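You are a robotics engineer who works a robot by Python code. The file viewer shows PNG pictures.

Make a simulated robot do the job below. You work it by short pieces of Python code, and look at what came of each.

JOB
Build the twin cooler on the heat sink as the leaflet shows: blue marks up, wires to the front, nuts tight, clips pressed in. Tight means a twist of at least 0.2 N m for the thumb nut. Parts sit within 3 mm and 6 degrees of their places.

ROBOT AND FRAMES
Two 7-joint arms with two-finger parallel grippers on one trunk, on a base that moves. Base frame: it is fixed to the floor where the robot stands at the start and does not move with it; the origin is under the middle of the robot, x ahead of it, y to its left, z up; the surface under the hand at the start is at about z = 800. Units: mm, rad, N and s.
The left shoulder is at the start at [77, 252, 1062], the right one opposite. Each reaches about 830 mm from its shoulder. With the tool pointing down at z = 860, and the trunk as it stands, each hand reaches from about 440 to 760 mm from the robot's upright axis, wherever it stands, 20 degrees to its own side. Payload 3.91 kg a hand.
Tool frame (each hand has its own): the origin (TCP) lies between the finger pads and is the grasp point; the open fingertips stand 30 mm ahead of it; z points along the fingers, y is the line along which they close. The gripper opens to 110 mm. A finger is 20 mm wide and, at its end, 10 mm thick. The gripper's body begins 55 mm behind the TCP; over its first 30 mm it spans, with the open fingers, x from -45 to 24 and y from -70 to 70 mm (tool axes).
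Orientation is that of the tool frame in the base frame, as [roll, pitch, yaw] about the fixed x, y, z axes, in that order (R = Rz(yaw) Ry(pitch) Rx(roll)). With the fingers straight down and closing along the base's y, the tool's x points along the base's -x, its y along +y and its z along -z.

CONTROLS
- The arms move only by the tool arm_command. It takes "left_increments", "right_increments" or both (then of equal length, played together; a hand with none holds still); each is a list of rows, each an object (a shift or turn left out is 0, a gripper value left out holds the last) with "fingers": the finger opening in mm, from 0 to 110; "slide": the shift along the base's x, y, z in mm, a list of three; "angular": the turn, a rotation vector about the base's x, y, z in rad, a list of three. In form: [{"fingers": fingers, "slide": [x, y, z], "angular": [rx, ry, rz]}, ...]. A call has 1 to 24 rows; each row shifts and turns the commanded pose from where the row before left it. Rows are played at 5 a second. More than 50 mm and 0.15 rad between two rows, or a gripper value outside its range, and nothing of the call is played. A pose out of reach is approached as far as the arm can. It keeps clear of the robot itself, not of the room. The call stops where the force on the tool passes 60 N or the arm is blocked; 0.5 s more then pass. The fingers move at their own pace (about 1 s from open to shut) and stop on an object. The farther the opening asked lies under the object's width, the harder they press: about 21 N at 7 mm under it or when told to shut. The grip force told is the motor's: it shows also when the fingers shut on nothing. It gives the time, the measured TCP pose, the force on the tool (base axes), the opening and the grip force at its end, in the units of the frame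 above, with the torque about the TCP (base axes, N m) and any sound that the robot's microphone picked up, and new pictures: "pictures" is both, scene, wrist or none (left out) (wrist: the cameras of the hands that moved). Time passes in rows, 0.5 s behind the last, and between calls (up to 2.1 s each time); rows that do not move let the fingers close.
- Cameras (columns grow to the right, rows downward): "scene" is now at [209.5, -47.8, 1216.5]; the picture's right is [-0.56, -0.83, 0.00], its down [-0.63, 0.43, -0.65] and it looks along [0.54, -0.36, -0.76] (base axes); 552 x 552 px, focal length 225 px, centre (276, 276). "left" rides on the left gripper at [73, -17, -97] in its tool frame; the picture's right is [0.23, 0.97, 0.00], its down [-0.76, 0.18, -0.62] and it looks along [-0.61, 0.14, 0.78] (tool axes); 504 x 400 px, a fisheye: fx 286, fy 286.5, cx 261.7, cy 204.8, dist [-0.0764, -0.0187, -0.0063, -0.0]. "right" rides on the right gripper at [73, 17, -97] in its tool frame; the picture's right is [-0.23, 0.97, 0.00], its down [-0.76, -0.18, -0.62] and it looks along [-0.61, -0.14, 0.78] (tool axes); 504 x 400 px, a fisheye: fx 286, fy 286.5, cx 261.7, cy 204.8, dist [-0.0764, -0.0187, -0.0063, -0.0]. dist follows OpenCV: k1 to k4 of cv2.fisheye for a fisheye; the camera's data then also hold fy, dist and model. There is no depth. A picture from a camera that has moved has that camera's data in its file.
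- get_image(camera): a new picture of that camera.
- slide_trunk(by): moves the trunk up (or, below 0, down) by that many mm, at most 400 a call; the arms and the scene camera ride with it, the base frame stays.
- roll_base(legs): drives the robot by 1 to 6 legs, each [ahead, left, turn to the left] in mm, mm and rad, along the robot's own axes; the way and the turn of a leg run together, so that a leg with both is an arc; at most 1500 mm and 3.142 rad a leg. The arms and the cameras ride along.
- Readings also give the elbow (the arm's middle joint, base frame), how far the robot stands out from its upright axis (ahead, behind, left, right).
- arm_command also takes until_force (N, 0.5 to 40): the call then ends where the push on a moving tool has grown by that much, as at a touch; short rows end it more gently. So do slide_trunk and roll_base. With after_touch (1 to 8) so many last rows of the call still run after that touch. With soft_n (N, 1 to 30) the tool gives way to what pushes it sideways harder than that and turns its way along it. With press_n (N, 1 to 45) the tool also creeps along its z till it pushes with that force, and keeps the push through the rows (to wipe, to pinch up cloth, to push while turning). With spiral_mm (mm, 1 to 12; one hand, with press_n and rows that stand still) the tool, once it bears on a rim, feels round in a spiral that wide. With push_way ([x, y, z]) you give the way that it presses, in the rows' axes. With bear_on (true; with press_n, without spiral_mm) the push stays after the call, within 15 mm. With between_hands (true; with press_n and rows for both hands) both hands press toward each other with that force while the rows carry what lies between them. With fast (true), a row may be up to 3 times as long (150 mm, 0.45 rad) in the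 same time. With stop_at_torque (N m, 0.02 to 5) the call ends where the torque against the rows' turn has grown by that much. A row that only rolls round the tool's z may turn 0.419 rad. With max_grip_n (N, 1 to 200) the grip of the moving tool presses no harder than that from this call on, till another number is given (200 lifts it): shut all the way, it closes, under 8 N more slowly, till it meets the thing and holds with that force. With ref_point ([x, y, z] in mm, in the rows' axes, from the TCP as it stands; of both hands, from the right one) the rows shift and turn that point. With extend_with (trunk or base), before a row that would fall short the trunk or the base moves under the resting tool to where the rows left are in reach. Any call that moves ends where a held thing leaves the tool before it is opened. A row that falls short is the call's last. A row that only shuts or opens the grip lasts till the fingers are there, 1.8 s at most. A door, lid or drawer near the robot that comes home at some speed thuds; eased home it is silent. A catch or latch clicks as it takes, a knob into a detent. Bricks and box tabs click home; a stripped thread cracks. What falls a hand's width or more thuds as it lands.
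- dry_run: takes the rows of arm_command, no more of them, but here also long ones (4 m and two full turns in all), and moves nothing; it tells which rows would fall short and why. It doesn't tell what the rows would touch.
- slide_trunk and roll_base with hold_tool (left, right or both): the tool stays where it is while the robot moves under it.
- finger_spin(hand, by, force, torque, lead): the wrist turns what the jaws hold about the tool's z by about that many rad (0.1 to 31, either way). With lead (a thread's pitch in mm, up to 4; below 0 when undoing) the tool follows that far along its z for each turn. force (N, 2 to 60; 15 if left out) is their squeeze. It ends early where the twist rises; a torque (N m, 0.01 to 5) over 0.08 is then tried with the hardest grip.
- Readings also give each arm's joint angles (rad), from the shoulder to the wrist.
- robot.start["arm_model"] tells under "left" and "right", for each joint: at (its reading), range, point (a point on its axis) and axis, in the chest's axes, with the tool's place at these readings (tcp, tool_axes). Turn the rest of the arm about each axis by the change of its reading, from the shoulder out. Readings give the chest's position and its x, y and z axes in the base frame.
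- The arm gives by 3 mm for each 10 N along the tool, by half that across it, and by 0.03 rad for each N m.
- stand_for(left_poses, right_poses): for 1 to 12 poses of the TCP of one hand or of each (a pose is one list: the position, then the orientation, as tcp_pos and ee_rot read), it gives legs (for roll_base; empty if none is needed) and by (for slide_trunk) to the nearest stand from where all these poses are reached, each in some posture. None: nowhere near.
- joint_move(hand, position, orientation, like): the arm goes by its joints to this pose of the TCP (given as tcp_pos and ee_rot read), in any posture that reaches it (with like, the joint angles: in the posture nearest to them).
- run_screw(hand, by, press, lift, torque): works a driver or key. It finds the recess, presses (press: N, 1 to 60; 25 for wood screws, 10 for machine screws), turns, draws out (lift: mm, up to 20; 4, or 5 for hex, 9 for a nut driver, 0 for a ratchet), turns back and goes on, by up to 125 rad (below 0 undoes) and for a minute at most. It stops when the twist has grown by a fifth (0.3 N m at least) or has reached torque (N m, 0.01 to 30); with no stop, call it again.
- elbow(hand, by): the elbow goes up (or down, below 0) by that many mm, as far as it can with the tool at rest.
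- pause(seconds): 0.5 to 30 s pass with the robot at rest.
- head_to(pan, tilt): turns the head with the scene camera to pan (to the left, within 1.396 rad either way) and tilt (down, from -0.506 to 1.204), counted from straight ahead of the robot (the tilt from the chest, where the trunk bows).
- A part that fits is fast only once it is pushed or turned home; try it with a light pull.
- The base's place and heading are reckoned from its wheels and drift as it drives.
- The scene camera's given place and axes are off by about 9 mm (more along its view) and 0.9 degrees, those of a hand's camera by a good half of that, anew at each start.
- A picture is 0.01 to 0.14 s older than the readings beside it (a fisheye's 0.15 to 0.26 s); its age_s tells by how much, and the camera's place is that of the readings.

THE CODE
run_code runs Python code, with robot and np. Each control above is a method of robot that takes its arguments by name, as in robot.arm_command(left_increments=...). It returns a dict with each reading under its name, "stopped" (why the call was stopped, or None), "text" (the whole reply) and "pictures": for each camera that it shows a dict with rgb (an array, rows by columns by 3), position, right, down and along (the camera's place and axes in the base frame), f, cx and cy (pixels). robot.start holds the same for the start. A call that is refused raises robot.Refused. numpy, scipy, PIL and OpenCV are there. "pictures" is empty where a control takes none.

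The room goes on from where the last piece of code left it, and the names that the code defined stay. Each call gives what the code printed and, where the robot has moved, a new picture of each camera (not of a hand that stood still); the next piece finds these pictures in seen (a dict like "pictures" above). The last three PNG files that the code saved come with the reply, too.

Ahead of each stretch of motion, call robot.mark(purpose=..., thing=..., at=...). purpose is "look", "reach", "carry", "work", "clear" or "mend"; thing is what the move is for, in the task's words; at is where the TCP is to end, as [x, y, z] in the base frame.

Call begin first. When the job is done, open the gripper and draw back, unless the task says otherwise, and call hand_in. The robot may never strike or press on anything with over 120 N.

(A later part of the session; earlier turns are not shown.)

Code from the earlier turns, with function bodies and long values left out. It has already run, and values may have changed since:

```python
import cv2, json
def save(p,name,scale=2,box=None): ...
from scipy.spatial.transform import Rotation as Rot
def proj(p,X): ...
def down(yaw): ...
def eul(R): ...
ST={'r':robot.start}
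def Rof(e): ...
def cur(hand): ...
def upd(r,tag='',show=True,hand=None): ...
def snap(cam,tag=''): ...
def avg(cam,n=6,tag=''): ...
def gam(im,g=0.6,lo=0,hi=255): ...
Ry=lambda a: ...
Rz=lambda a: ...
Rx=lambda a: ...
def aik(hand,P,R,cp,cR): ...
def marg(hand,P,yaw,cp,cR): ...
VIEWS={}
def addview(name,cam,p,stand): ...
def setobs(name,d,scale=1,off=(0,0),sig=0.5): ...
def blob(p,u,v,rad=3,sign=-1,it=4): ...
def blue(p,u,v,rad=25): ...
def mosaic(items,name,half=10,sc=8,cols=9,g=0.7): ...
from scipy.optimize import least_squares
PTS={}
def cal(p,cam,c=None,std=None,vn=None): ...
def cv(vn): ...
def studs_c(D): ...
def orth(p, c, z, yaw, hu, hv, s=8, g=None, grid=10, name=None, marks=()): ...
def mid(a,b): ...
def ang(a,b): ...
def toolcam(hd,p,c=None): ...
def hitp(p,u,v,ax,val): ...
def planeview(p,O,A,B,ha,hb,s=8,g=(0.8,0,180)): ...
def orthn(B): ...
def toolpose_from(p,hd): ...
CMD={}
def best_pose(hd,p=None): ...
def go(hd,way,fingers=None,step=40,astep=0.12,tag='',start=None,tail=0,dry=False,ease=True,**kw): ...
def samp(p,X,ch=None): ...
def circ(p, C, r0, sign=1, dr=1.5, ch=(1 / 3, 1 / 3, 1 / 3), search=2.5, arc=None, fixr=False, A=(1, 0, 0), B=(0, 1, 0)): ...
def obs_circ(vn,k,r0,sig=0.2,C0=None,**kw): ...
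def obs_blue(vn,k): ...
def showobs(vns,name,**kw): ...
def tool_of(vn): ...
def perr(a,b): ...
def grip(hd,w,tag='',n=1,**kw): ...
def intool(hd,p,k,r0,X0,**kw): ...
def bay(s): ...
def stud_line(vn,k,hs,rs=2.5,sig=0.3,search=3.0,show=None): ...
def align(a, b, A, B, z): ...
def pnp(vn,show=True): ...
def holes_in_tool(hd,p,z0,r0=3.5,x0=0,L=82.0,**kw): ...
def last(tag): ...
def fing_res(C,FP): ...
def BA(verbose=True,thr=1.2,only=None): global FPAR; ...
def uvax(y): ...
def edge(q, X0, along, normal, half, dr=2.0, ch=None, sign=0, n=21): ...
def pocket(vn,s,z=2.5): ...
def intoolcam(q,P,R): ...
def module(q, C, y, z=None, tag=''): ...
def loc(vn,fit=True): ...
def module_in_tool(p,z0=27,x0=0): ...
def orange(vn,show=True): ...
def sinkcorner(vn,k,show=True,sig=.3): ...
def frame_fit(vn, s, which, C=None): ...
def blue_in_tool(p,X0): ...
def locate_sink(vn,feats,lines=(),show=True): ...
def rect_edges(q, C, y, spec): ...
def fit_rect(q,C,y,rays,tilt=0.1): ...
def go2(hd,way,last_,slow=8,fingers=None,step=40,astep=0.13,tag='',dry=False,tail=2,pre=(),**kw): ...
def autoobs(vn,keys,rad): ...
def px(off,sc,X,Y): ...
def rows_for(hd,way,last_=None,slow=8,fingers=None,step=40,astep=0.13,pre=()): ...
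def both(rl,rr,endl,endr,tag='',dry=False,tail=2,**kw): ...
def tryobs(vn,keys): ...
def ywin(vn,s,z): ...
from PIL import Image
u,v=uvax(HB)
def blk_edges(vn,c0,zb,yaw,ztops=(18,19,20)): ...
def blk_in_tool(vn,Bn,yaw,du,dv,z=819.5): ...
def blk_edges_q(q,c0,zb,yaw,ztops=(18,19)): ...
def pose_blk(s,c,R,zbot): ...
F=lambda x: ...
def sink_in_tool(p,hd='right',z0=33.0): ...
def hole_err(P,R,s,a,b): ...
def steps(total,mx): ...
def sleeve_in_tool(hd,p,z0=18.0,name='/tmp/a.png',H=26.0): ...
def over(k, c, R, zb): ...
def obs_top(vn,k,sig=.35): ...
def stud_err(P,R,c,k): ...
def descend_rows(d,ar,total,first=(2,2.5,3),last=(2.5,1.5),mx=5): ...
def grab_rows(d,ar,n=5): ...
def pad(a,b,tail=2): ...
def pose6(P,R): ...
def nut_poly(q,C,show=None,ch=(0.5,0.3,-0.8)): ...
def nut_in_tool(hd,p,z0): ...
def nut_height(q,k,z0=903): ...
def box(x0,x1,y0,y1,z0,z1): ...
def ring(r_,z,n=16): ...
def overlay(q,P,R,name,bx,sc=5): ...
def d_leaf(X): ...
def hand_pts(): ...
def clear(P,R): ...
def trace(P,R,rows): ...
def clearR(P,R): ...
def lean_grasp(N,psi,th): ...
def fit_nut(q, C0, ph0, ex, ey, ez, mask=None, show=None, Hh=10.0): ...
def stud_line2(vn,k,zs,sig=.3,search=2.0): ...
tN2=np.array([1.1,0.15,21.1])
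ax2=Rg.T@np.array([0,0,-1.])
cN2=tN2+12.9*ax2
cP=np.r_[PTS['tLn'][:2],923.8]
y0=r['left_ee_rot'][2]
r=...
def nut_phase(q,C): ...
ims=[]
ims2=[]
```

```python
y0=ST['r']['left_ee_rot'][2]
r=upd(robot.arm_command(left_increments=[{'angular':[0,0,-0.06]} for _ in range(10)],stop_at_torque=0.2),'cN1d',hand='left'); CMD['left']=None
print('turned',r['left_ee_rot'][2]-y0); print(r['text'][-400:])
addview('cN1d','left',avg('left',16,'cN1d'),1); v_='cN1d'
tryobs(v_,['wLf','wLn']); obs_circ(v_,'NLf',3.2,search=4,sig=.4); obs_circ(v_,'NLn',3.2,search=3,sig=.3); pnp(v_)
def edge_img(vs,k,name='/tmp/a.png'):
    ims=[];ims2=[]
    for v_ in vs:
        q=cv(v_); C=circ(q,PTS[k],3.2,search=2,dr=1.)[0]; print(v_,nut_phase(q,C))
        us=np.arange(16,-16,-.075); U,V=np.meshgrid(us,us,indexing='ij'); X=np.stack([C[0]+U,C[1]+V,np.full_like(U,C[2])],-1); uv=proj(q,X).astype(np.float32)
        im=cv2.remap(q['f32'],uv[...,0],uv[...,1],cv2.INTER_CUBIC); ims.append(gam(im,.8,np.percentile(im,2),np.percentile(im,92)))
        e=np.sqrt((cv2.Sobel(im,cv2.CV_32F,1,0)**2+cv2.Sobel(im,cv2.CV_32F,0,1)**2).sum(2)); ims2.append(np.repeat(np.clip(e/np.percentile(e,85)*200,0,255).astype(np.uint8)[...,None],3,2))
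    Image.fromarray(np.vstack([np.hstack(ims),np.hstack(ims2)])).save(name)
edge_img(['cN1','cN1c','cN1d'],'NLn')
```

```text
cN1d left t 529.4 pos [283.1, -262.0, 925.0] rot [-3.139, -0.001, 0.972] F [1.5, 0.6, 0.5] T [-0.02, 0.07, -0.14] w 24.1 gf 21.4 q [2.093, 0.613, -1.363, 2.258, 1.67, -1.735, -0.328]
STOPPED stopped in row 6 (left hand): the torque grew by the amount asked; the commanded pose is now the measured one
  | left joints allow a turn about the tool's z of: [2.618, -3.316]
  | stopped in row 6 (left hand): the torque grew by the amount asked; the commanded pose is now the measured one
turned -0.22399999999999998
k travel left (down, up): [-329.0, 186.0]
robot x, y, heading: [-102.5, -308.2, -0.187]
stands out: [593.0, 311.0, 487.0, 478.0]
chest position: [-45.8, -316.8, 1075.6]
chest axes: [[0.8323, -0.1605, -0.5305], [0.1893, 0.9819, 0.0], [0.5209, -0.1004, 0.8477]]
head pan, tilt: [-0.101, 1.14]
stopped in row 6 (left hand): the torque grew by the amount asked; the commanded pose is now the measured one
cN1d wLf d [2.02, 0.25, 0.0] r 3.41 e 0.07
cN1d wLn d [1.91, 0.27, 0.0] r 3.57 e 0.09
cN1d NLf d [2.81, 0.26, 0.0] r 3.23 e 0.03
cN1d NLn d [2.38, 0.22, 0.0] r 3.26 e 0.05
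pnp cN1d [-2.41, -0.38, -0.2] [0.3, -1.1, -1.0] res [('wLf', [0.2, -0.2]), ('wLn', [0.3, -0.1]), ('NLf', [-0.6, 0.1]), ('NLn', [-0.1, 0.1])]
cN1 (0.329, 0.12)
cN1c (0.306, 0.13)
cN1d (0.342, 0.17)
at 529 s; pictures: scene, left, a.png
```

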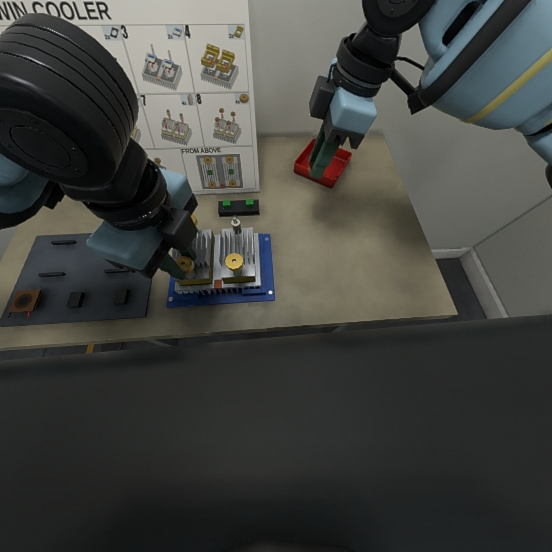

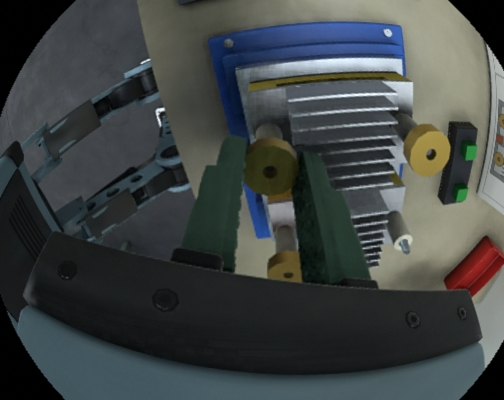

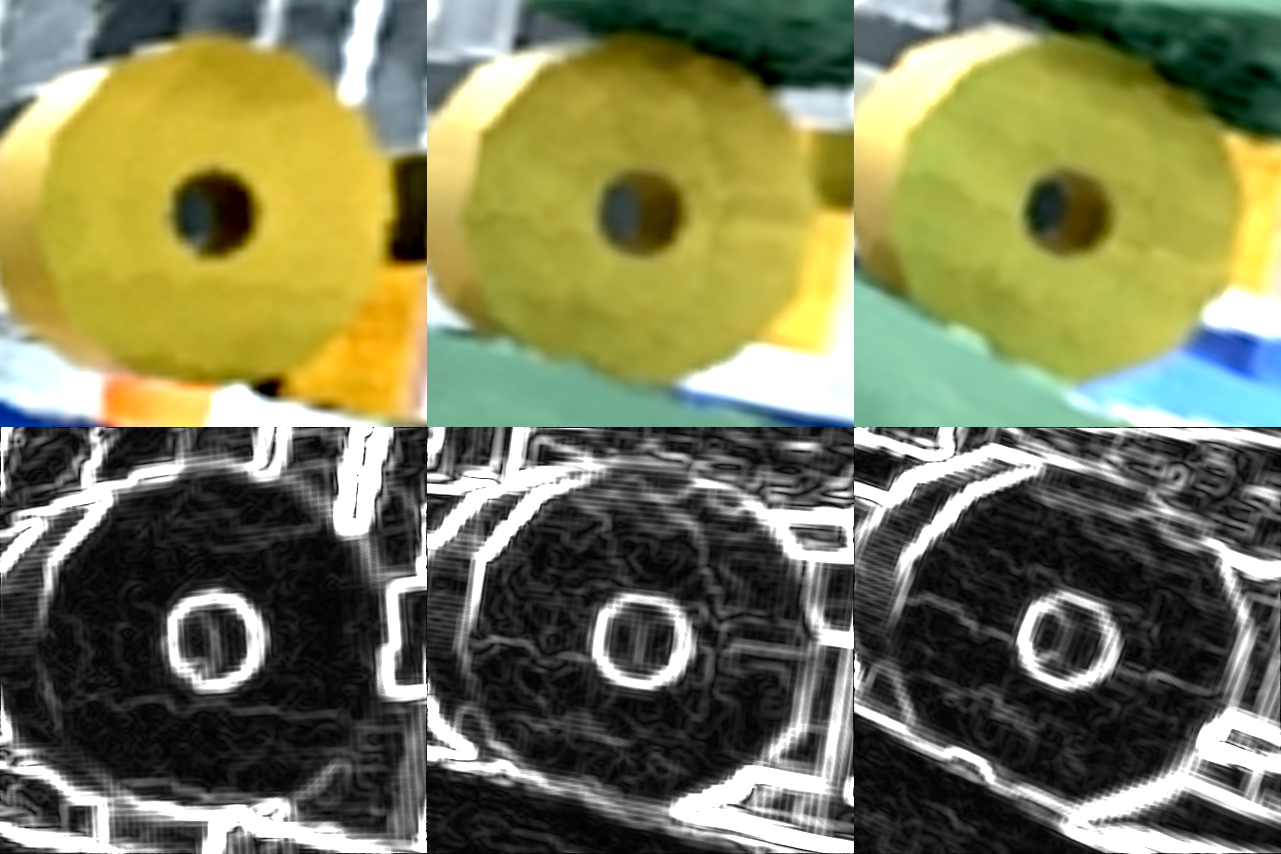

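```python
y0=ST['r']['left_ee_rot'][2]
r=upd(robot.arm_command(left_increments=[{'angular':[0,0,-0.012]} for _ in range(16)],stop_at_torque=0.40),'cN1e',hand='left'); CMD['left']=None
print('turned',r['left_ee_rot'][2]-y0)
addview('cN1e','left',avg('left',16,'cN1e'),1); v_='cN1e'
tryobs(v_,['wLf','wLn']); obs_circ(v_,'NLf',3.2,search=4,sig=.4); obs_circ(v_,'NLn',3.2,search=3,sig=.3); pnp(v_)
edge_img(['sN1b','cN1d','cN1e'],'NLn'); print(eul(tool_of('cN1d')[1]),eul(tool_of('cN1e')[1]))
```

```text
cN1e left t 533.6 pos [283.2, -261.9, 925.0] rot [-3.14, 0.0, 0.862] F [0.4, 1.0, 0.2] T [0.07, 0.08, -0.06] w 24.2 gf 21.1 q [2.087, 0.613, -1.356, 2.258, 1.667, -1.74, -0.436]
STOPPED stopped in row 12 (left hand): the torque grew by the amount asked; the commanded pose is now the measured one
  | left joints allow a turn about the tool's z of: [2.443, -3.491]
  | stopped in row 12 (left hand): the torque grew by the amount asked; the commanded pose is now the measured one
turned -0.10999999999999999
cN1e wLf d [1.34, -0.24, 0.0] r 3.42 e 0.09
cN1e wLn d [1.47, 0.35, 0.0] r 3.94 e 0.05
cN1e NLf d [1.96, -0.36, 0.0] r 3.29 e 0.05
cN1e NLn d [1.38, 0.03, 0.0] r 3.3 e 0.05
pnp cN1e [-1.52, -0.23, -0.45] [0.3, 0.0, 0.7] res [('wLf', [0.2, -0.4]), ('wLn', [0.1, 0.2]), ('NLf', [-0.5, -0.1]), ('NLn', [0.0, 0.1])]
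sN1b (0.385, 0.16)
cN1d (0.342, 0.17)
cN1e (0.238, 0.17)
[-3.14  -0.     0.972] [-3.139  0.001  0.861]
at 534 s; pictures: scene, left, a.png
```

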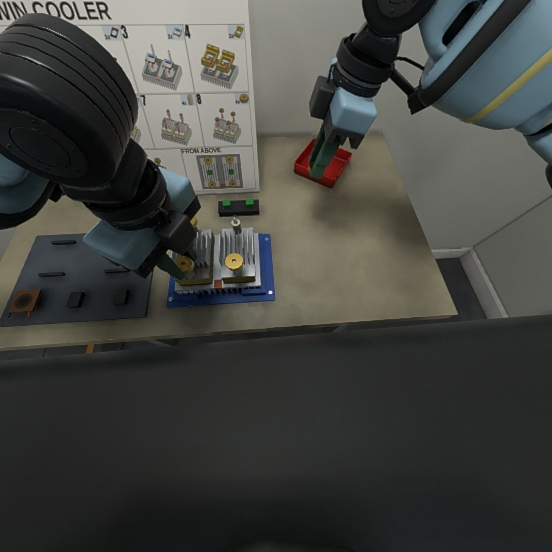

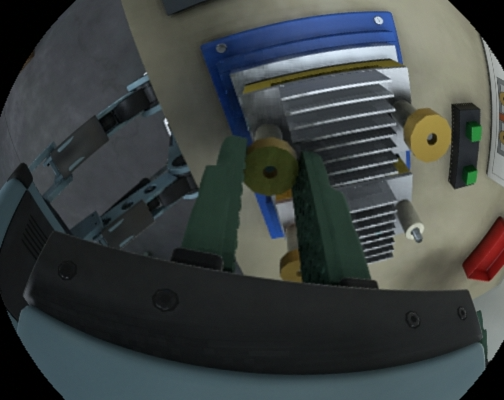

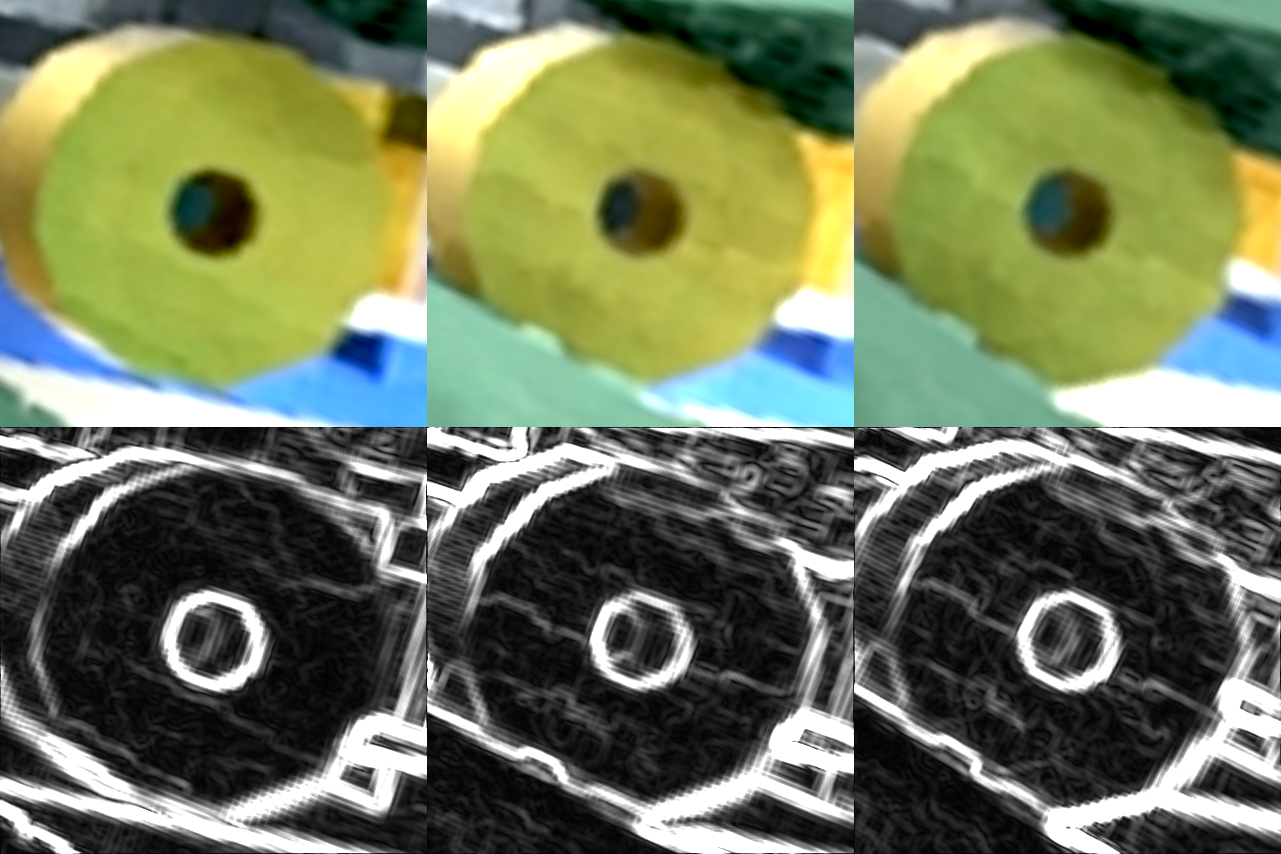

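```python
y0=ST['r']['left_ee_rot'][2]
for i in range(8):
    r=robot.arm_command(left_increments=[{'angular':[0,0,-0.02]},{'angular':[0,0,-0.015]}]); ST['r']=r
    print(i,round(r['left_ee_rot'][2]-y0,3),r['left_ft_torque'],r['left_gripper_width'],r['left_force'],r['time'])
    if r['left_ft_torque'][2]>=0.31: break
addview('cN1f','left',avg('left',16,'cN1f'),1); v_='cN1f'
tryobs(v_,['wLf','wLn']); obs_circ(v_,'NLf',3.2,search=4,sig=.4); obs_circ(v_,'NLn',3.2,search=3,sig=.3); pnp(v_)
edge_img(['cN1d','cN1e','cN1f'],'NLn')
```

```text
0 -0.015 [-0.01, 0.01, 0.42] 24.2 [-0.6, 0.3, -0.7] 534.3
cN1f wLf d [3.09, -1.68, 0.0] r 3.45 e 0.06
cN1f wLn d [3.35, 0.43, 0.0] r 3.85 e 0.1
cN1f NLf d [3.15, -1.53, 0.0] r 3.3 e 0.05
cN1f NLn d [2.63, -0.05, 0.0] r 3.32 e 0.04
pnp cN1f [-2.98, 0.04, -0.67] [0.6, 1.8, 6.8] res [('wLf', [-0.0, -1.0]), ('wLn', [0.1, 0.5]), ('NLf', [-0.3, -0.7]), ('NLn', [0.2, 0.4])]
cN1d (0.342, 0.17)
cN1e (0.238, 0.17)
cN1f (0.231, 0.18)
at 534 s; pictures: scene, a.png
```

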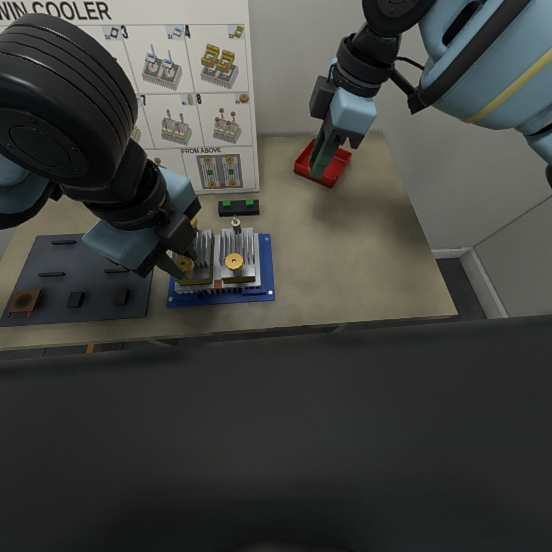

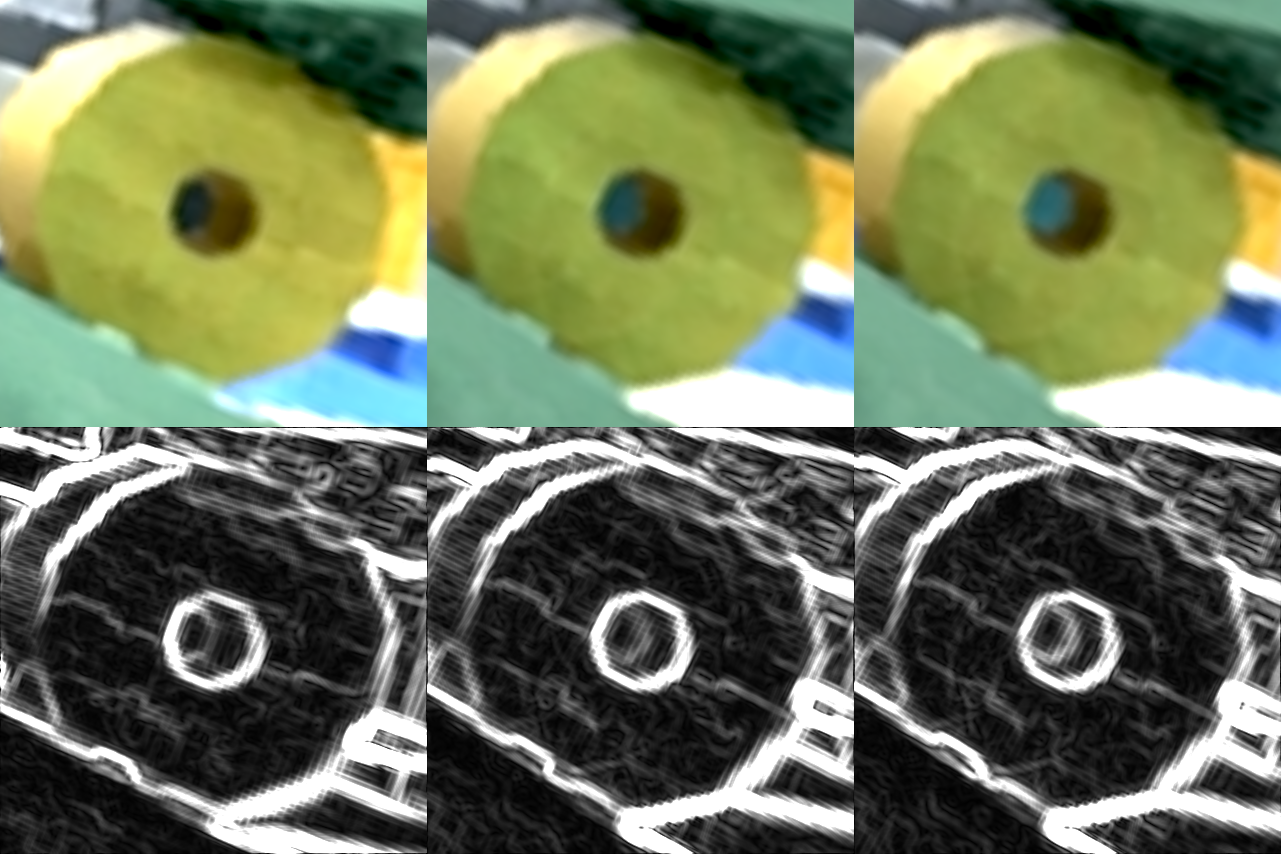

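```python
P,R=tool_of('cN1f'); R=down(0.827-np.pi); CMD['left']=(P+[0,0,24],R)
wL=np.array([400,-110,960.])
rl=[{'fingers':38.},{'slide':[0,0,9.]},{'slide':[0,0,15.]}]+rows_for('left',[(np.array([335,-150,962.]),down(-1.5)),(wL,down(-0.9))],step=35,astep=.145)
RL2=down(1.3)@Ry(-0.22); oN2=over('Rf',cN2,RL2,904.5); print(RL2@ax2)
rr=rows_for('right',[(oN2+[5,-25,14],RL2)],(oN2,RL2),slow=12,step=35,pre=[{}]*6)
a,b=pad(rl,rr,0); t=robot.dry_run(left_increments=a,right_increments=b)['text']; print(len(rl),len(rr),t)
if t.startswith('every row'):
    robot.mark(purpose='carry',thing='last thumb nut',at=F(oN2))
    r=both(rl,rr,(wL,down(-0.9)),(oN2,RL2),tag='oN2',tail=3)
    addview('oN2','right',avg('right',6,'oN2'),1); addview('wL','left',avg('left',6,'wL'),1)
    save(VIEWS['oN2']['p'],'/tmp/a.png',2)
    vn='oN2'; tryobs(vn,['wRn','wRf']); pnp(vn,False); sinkcorner(vn,'cRf',True); obs_circ(vn,'NRn',3.1,search=3,sig=.4); obs_circ(vn,'NLn',3.1,search=3,sig=.5); pnp(vn); P,R=loc(vn); eV=stud_err(P,R,cN2,'Rf')
    q=cv(vn); T=P+R@tN2; C,r_,e=circ(q,T,3.1,search=3,dr=1.); print('nut now vs predicted',(C-T).round(2)); showobs([vn],'/tmp/b.png')
```

```text
[ 0.004  0.002 -1.   ]
14 15 every row is in reach
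oN2 left t 538.2 pos [401.8, -108.4, 960.4] rot [3.139, 0.003, 2.252] F [0.3, 0.0, 0.3] T [-0.02, 0.01, 0.0] w 38.6 gf 0.0 q [2.169, 1.033, -1.339, 2.014, 1.7, -1.799, 0.298]
oN2 right t 538.2 pos [344.8, -357.4, 936.9] rot [3.134, 0.216, -1.846] F [-0.7, -1.1, -0.9] T [0.0, 0.01, 0.02] w 24.4 gf 21.1 q [2.033, 0.234, -1.279, 1.782, 1.525, -1.635, 0.042]
  | left joints allow a turn about the tool's z of: [3.316, -2.618]
  | right joints allow a turn about the tool's z of: [2.967, -2.967]
left err ([1.8, 1.6, 0.4], [-0.7, -3.9, 10.4])
right err ([-0.29, -0.32, -1.33], [-1.9, 8.2, -2.8])
oN2 wRn out
oN2 wRf d [0.13, -0.37, 0.0] r 3.83 e 0.17
oN2 cRf [1.13, -0.67, 0.0]
oN2 NRn d [1.03, -0.52, 0.0] r 2.98 e 0.06
oN2 NLn d [0.89, -1.35, 0.0] r 2.6 e 0.14
pnp oN2 [-0.92, 0.47, 0.51] [0.3, -0.3, 0.6] res [('wRf', [-0.9, 0.1]), ('cRf', [0.9, -0.1]), ('NRn', [0.1, -0.2]), ('NLn', [-0.0, 0.3])]
true [344.99, -356.75, 935.48] true-cmd ([-0.1, 0.33, -2.75], [-1.0, 5.8, -2.1])
part-stud u,v,z -0.35 0.23 1.3
nut now vs predicted [0.01 0.03 0.  ]
at 538 s; pictures: scene, right, left, a.png, b.png
```

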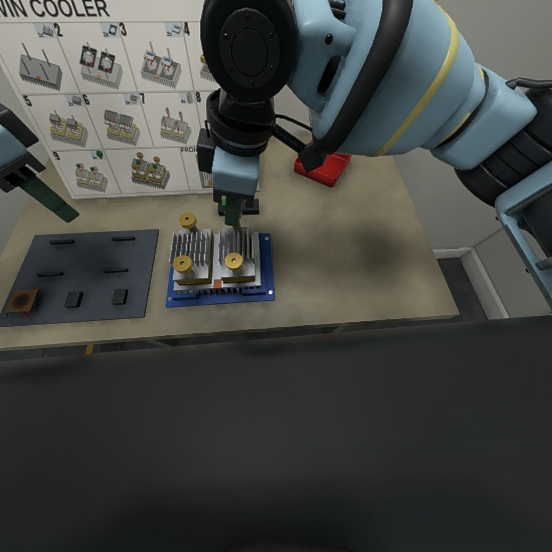

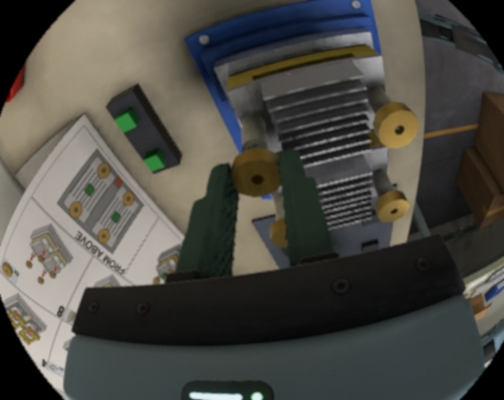

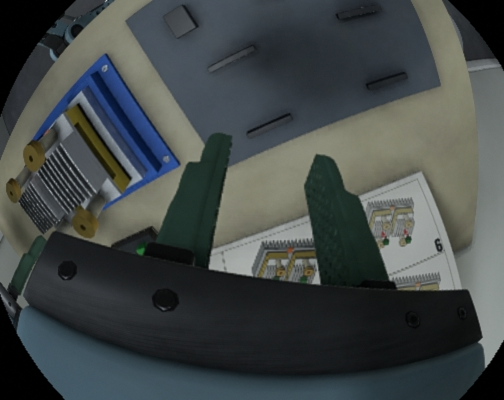

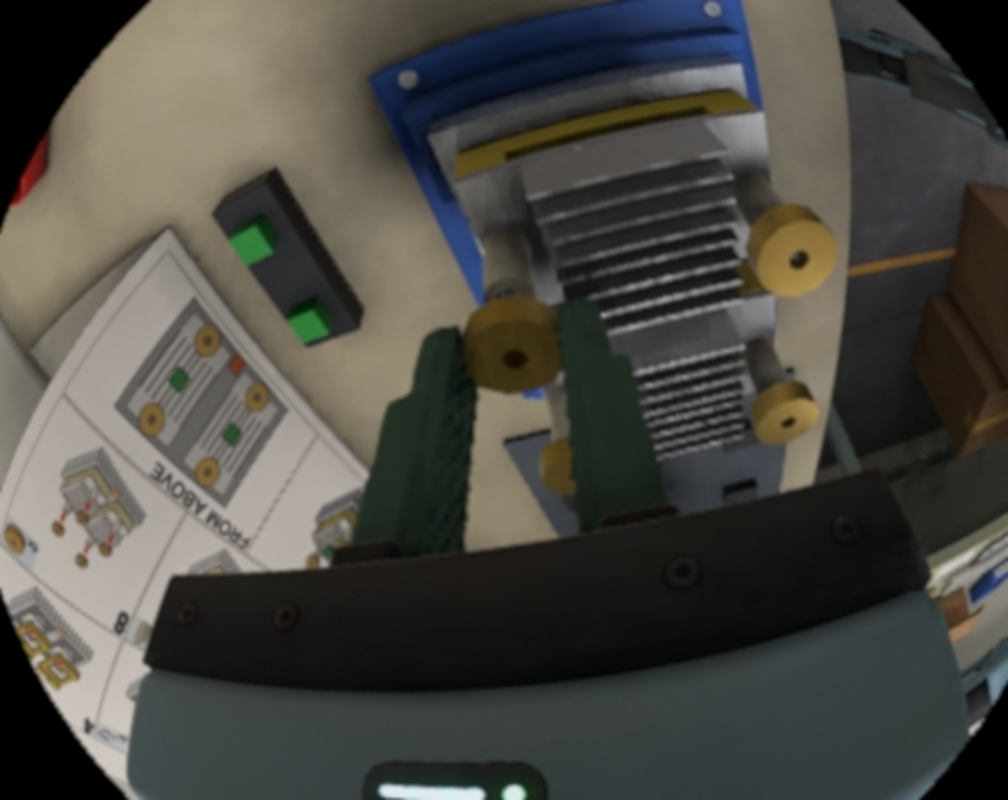

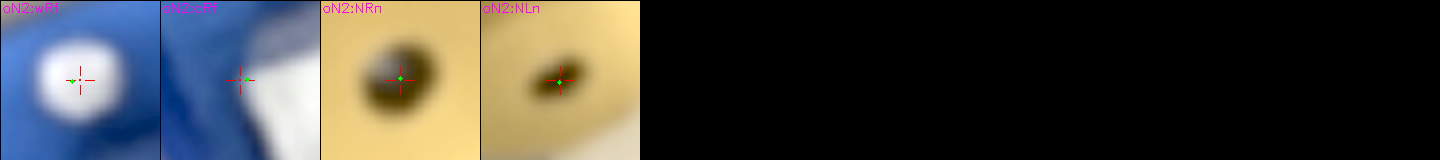

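```python
d=-eV*0.6; ar=Rot.from_matrix(RL2@R.T).as_rotvec()*0.5
rr=[{'slide':[float(d[0]),float(d[1]),-1.],'angular':F(ar)}]+[{'slide':[0,0,-1.25]} for _ in range(7)]+[{},{}]
robot.mark(purpose='carry',thing='last thumb nut',at=[float(oN2[0]),float(oN2[1]),928.7])
r=upd(robot.arm_command(right_increments=rr,until_force=4),'dN2',hand='right'); CMD['right']=None
addview('dN2','right',avg('right',6,'dN2'),1)
vn='dN2'; tryobs(vn,['wRn','wRf']); pnp(vn,False); obs_circ(vn,'NRn',3.1,search=3,sig=.4); obs_circ(vn,'NLn',3.1,search=3,sig=.5); pnp(vn); P,R=loc(vn); eV=stud_err(P,R,cN2,'Rf')
q=cv(vn); T=P+R@tN2; C,r_,e=circ(q,T,3.1,search=3,dr=1.); print('nut now vs predicted',(C-T).round(2))
```

```text
dN2 right t 539.8 pos [345.4, -356.5, 933.2] rot [3.134, 0.216, -1.846] F [-0.2, -0.2, -1.2] T [0.02, 0.03, 0.03] w 24.4 gf 21.1 q [2.028, 0.23, -1.283, 1.78, 1.518, -1.632, 0.042]
STOPPED stopped in row 5 (right hand): the force on the tool changed by as much as was asked; the commanded pose now lies on the row's line, as far along as the tool got
  | right joints allow a turn about the tool's z of: [2.967, -2.967]
  | stopped in row 5 (right hand): the force on the tool changed by as much as was asked; the commanded pose now lies on the row's line, as far along as the tool got
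dN2 wRn out
dN2 wRf d [0.55, 0.3, 0.0] r 3.74 e 0.1
dN2 NRn d [0.74, -0.1, 0.0] r 2.99 e 0.06
dN2 NLn d [0.86, -0.62, 0.0] r 2.81 e 0.14
pnp dN2 [-0.86, -0.5, 0.37] [0.0, -0.5, 1.1] res [('wRf', [-0.1, 0.2]), ('NRn', [0.1, -0.2]), ('NLn', [0.3, -0.1])]
true [345.71, -356.4, 933.05] true-cmd None
part-stud u,v,z 0.28 0.69 -1.14
nut now vs predicted [0.02 0.04 0.  ]
at 540 s; pictures: scene
```

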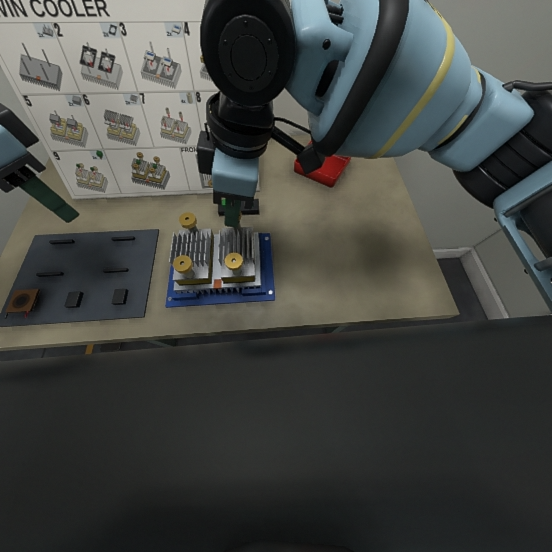

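```python
d=-0.3*u-0.75*v
rr=[{'slide':[float(d[0]),float(d[1]),0.]}]+[{'slide':[0,0,-1.1]} for _ in range(6)]+[{},{}]
r=upd(robot.arm_command(right_increments=rr,until_force=5),'dN2b',hand='right'); CMD['right']=None
addview('dN2b','right',avg('right',6,'dN2b'),1)
vn='dN2b'; tryobs(vn,['wRn','wRf']); pnp(vn,False); obs_circ(vn,'NRn',3.1,search=3,sig=.4); obs_circ(vn,'NLn',3.1,search=3,sig=.5); pnp(vn); P,R=loc(vn); eV=stud_err(P,R,cN2,'Rf')
q=cv(vn); T=P+R@tN2; C,r_,e=circ(q,T,3.1,search=3,dr=1.); print('nut now vs predicted',(C-T).round(2))
```

```text
dN2b right t 541.7 pos [345.7, -357.0, 928.2] rot [3.136, 0.219, -1.845] F [-0.4, -0.7, 1.3] T [-0.03, -0.02, 0.03] w 24.4 gf 21.2 q [2.019, 0.236, -1.288, 1.785, 1.51, -1.625, 0.04]
  | right joints allow a turn about the tool's z of: [2.967, -2.967]
dN2b wRn out
dN2b wRf d [0.21, -0.06, 0.0] r 3.89 e 0.12
dN2b NRn d [0.86, 0.33, 0.0] r 2.99 e 0.04
dN2b NLn d [0.76, -0.09, 0.0] r 2.89 e 0.09
pnp dN2b [-0.67, -0.31, 0.23] [0.2, -1.0, 1.5] res [('wRf', [-0.1, 0.4]), ('NRn', [0.3, -0.4]), ('NLn', [0.1, -0.0])]
true [345.48, -356.98, 928.68] true-cmd None
part-stud u,v,z 0.22 0.08 -5.51
nut now vs predicted [ 0.02 -0.03  0.  ]
at 542 s; pictures: scene, right
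```

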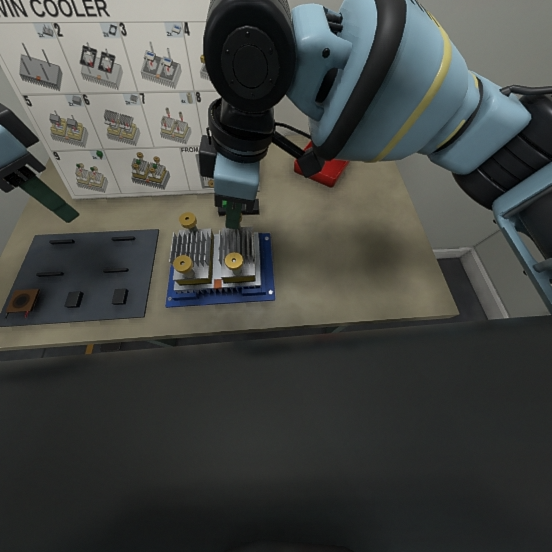

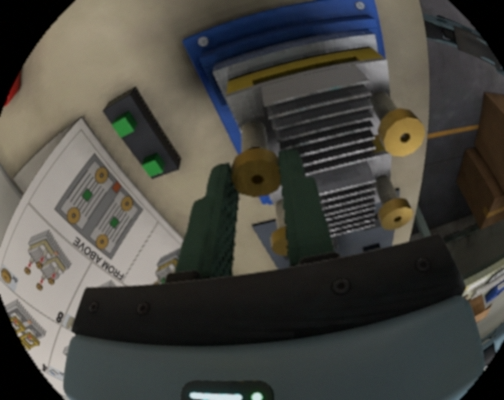

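```python
RS2=down(1.3); sP=np.r_[PTS['tRf'][:2],927.8]; CMD['right']=(P+[0,0,-.3],R)
rr=[{'fingers':37.}]+rows_for('right',[(sP,RS2)],astep=.12)+[{}]
robot.mark(purpose='reach',thing='last thumb nut',at=F(sP))
r=upd(robot.arm_command(right_increments=rr),'uN2',hand='right'); CMD['right']=(sP,RS2)
addview('uN2','right',avg('right',4,'uN2'),1); c=nut_in_tool('right',VIEWS['uN2']['p'],20.0)
if np.hypot(c[0],c[1])<1.8 and not r['stopped']:
    robot.mark(purpose='work',thing='last thumb nut',at=[float(sP[0]),float(sP[1]),923.5])
    for i in range(2):
        r=robot.finger_spin(hand='right',by=31 if i==0 else 16,force=15,torque=0.3,lead=1.0); upd(r,'sN2',hand='right'); CMD['right']=None
        if r['stopped']: break
    addview('sN2','right',avg('right',12,'sN2'),1); save(VIEWS['sN2']['p'],'/tmp/a.png',2); nut_in_tool('right',VIEWS['sN2']['p'],20.0)
```

```text
uN2 right t 543.2 pos [346.3, -354.8, 926.1] rot [-3.139, 0.001, -1.848] F [-0.6, 0.3, 0.4] T [0.01, 0.01, 0.03] w 37.4 gf 0.1 q [2.117, 0.124, -1.389, 1.663, 1.569, -1.752, 0.051]
  | right joints allow a turn about the tool's z of: [2.967, -2.967]
nut bore [-0.65 -0.93 20.  ] 3.11 0.08
 far/near flats [-0.23 -0.17] [ 0.28 -0.12]
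sN2 right t 610.4 pos [347.4, -353.1, 923.5] rot [3.137, 0.001, 1.815] F [0.0, -0.3, -0.4] T [0.01, -0.01, 0.0] w 38.4 gf 0.1 q [1.874, 0.047, -1.126, 1.662, 1.323, -2.011, 2.635]
  | fingers rolled: 21.468
  | strokes: 8
sN2 right t 654.0 pos [346.5, -353.8, 922.3] rot [3.141, 0.003, -2.275] F [0.2, -0.1, 0.4] T [0.03, 0.01, 0.01] w 38.3 gf 0.1 q [1.908, 0.065, -1.168, 1.663, 1.363, -1.967, 0.456]
STOPPED the twist at the wrist rose to the torque asked for
  | fingers rolled: 7.156
  | strokes: 5
  | stopped: the twist at the wrist rose to the torque asked for
nut bore [-0.41 -0.09 20.  ] 3.12 0.07
 far/near flats [-0.28 -0.06] [ 0.3  -0.06]
at 654 s; pictures: scene, right, a.png
```

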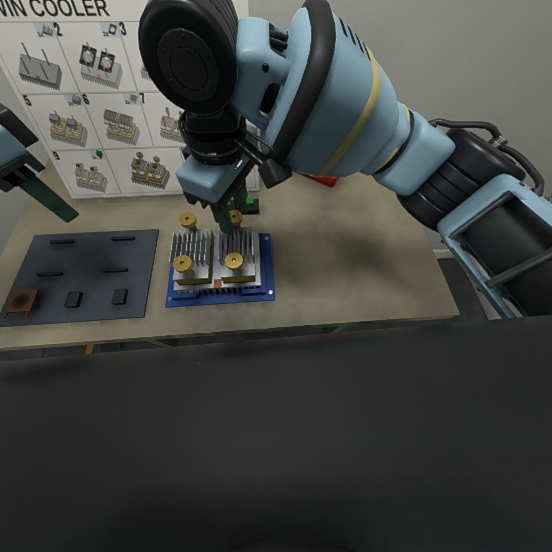

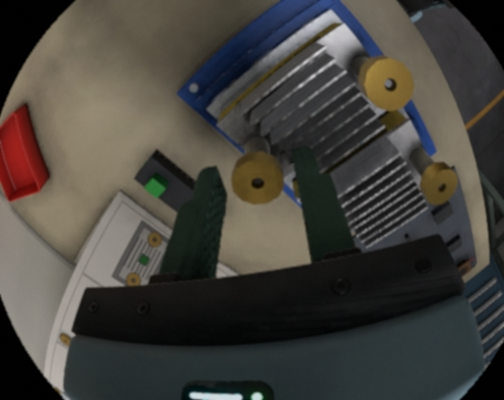

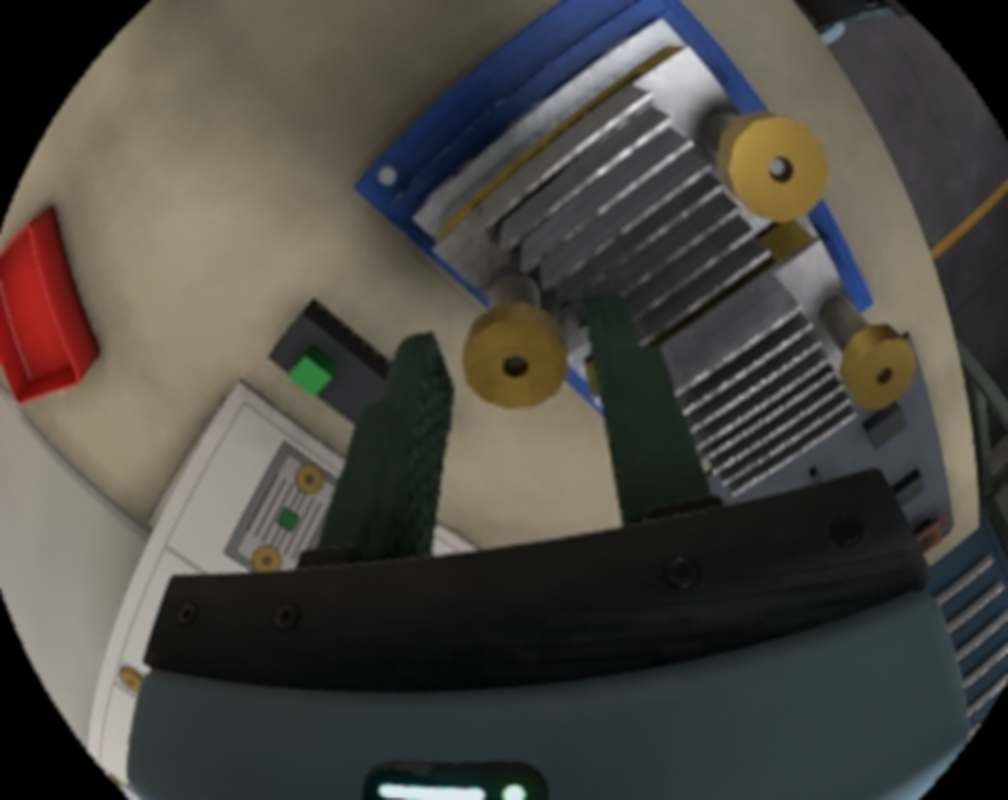

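```python
def try_nut(hd,goal=0.30,n=10,step=0.025,close=True):
    if close:
        r=robot.arm_command(**{hd+'_increments':[{'fingers':0.}]}); ST['r']=r; print('closed',r[hd+'_gripper_width'],r[hd+'_ft_torque'],r[hd+'_force'])
    y0=ST['r'][hd+'_ee_rot'][2]
    for i in range(n):
        r=robot.arm_command(**{hd+'_increments':[{'angular':[0,0,-step]}]}); ST['r']=r
        print(i,'turned',round(r[hd+'_ee_rot'][2]-y0,3),'T',r[hd+'_ft_torque'],'w',r[hd+'_gripper_width'],r['time'])
        if r[hd+'_ft_torque'][2]>=goal: break
    CMD[hd]=None; return -(i+1)*step
robot.mark(purpose='work',thing='last thumb nut',at=[float(sP[0]),float(sP[1]),923.3])
y_start=ST['r']['right_ee_rot'][2]; dy=try_nut('right')
addview('cN2','right',avg('right',12,'cN2'),1); PTS['NRf']=np.r_[PTS['tRf'][:2],903.4]
for v_ in ['sN2','cN2']:
    tryobs(v_,['wRf']); obs_circ(v_,'NRn',3.1,search=3,sig=.3); obs_circ(v_,'NLn',3.1,search=3,sig=.4); pnp(v_); nut_height(cv(v_),'Rf')
edge_img(['sN2','cN2'],'NRf')
```

```text
closed 24.5 [-0.01, -0.04, 0.01] [-0.8, 0.5, -0.2]
0 turned -0.019 T [-0.1, -0.06, 0.25] w 24.5 655.5
1 turned -0.045 T [-0.01, -0.01, 0.26] w 24.5 656.4
2 turned -0.064 T [-0.04, 0.01, 0.41] w 24.6 657.0
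sN2 wRf d [0.37, 0.22, 0.0] r 3.66 e 0.07
sN2 NRn d [0.74, 0.12, 0.0] r 3.23 e 0.08
sN2 NLn d [0.73, -0.0, 0.0] r 2.93 e 0.08
pnp sN2 [-0.66, -0.24, 0.29] [-0.1, -0.3, 0.5] res [('wRf', [-0.0, 0.1]), ('NRn', [0.1, -0.1]), ('NLn', [0.0, -0.1])]
nut top z 903.45 lateral 0.13 r 3.1
cN2 wRf d [0.21, -0.83, 0.0] r 3.76 e 0.12
cN2 NRn d [0.83, -0.04, 0.0] r 3.23 e 0.08
cN2 NLn d [1.42, -0.28, 0.0] r 2.97 e 0.06
pnp cN2 [-0.78, 0.18, -0.21] [0.6, -1.0, 3.1] res [('wRf', [0.1, 0.5]), ('NRn', [-0.1, -0.1]), ('NLn', [0.4, -0.3])]
nut top z 902.82 lateral 0.04 r 3.16
sN2 (0.219, 0.14)
cN2 (0.145, 0.16)
at 657 s; pictures: scene, right, a.png
```

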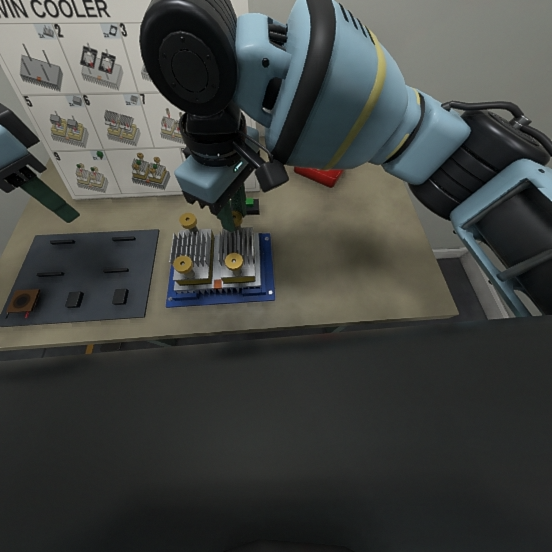

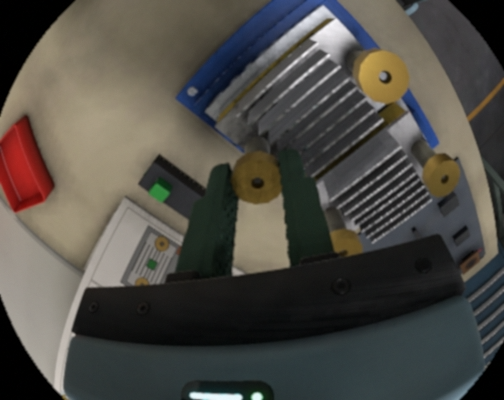

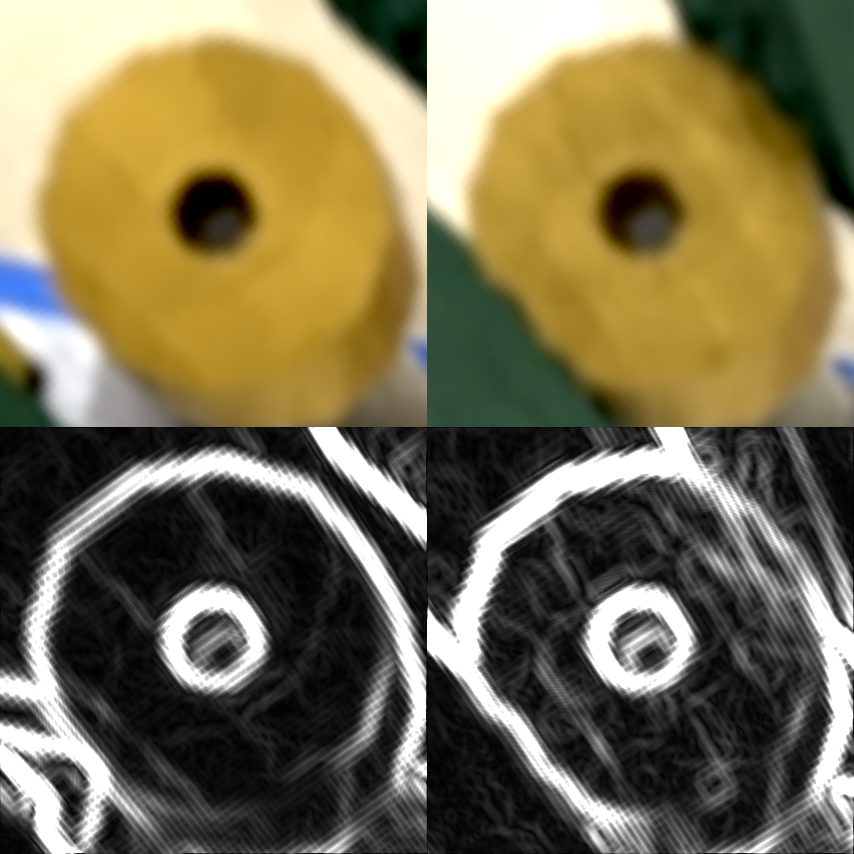

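```python
print('phases',[nut_phase(cv(v_),circ(cv(v_),PTS['NRn'],3.1,search=2,dr=1.)[0]) for v_ in ['sN2','cN2','dN2b']],[nut_phase(cv(v_),circ(cv(v_),PTS['NLf'],3.1,search=2,dr=1.)[0]) for v_ in ['cN1','cN1d','cN1f']])
P,R=tool_of('cN2'); R=down(y_start+dy+np.pi); RC=down(0.64); cP=np.r_[PTS['tRn'][:2],923.8]; CMD['right']=(P+[0,0,20],R)
rr=[{'fingers':38.},{'slide':[0,0,8.]},{'slide':[0,0,12.]}]+rows_for('right',[((P+cP)/2+[0,0,23],RC),(cP+[0,0,19],RC)],(cP,RC),slow=6.5,step=25)+[{},{}]
t=robot.dry_run(right_increments=rr)['text']; print(t)
if t.startswith('every row'):
    robot.mark(purpose='reach',thing='front right thumb nut, to firm it up',at=F(cP))
    r=upd(robot.arm_command(right_increments=rr),'cN3',hand='right'); CMD['right']=(cP,RC)
    addview('cN3','right',avg('right',8,'cN3'),1); c=nut_in_tool('right',VIEWS['cN3']['p'],20.2)
```

```text
phases [(0.511, 0.15), (0.495, 0.14), (0.523, 0.16)] [(0.324, 0.19), (0.312, 0.15), (0.319, 0.21)]
every row is in reach
cN3 right t 660.6 pos [267.6, -337.1, 924.9] rot [3.14, 0.004, -2.504] F [0.0, -0.9, 0.4] T [0.0, 0.05, 0.03] w 38.1 gf 0.1 q [2.173, 0.131, -1.438, 1.927, 1.651, -1.684, 0.974]
  | right joints allow a turn about the tool's z of: [2.094, -3.84]
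nut bore [ 0.99  1.67 20.2 ] 3.09 0.06
 far/near flats [ 0.05 -0.11] [ 0.09 -0.1 ]
at 661 s; pictures: scene, right
```

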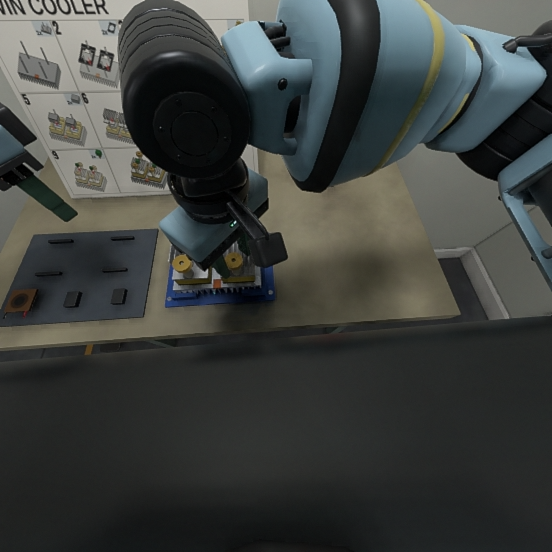

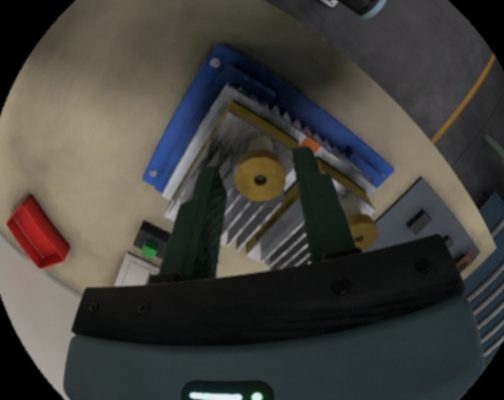

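```python
d=RC@np.r_[c[:2],0]*0.75
robot.mark(purpose='work',thing='front right thumb nut',at=F(cP))
r=robot.arm_command(right_increments=[{'slide':F(d),'fingers':30.},{'fingers':0.}]); ST['r']=r; print(r['right_gripper_width'],r['right_force'],r['right_ft_torque'])
y_start=r['right_ee_rot'][2]; dy=try_nut('right',goal=0.33,close=False)
addview('cN3b','right',avg('right',12,'cN3b'),1)
for v_ in ['cN3','cN3b']:
    tryobs(v_,['wRf','wRn']); obs_circ(v_,'NRn',3.1,search=4,sig=.3); pnp(v_)
edge_img(['cN3','cN3b'],'NRn')
```

```text
24.3 [1.8, 0.4, -0.4] [-0.06, -0.08, -0.01]
0 turned -0.017 T [0.02, -0.03, 0.25] w 24.4 661.8
1 turned -0.038 T [-0.05, -0.03, 0.3] w 24.4 662.2
2 turned -0.066 T [-0.05, -0.01, 0.32] w 24.3 662.7
3 turned -0.09 T [-0.03, -0.01, 0.35] w 24.3 663.1
cN3 wRf d [0.3, -0.37, 0.0] r 3.35 e 0.21
cN3 wRn d [0.78, -0.36, 0.0] r 4.01 e 0.15
cN3 NRn d [0.15, -0.51, 0.0] r 3.08 e 0.04
pnp cN3 [-0.52, 0.31, 0.67] [0.5, 0.7, -0.1] res [('wRf', [0.1, 0.0]), ('wRn', [0.1, -0.2]), ('NRn', [-0.1, 0.1])]
cN3b wRf d [-0.27, -2.0, 0.0] r 3.59 e 0.26
cN3b wRn d [-1.3, 0.62, 0.0] r 3.94 e 0.16
cN3b NRn d [-0.01, 0.32, 0.0] r 3.18 e 0.03
pnp cN3b [1.09, -0.23, -1.62] [-0.3, -1.0, 3.4] res [('wRf', [1.3, 0.3]), ('wRn', [-0.9, 0.1]), ('NRn', [0.1, -0.2])]
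cN3 (0.496, 0.14)
cN3b (0.449, 0.12)
at 663 s; pictures: scene, right, a.png
```

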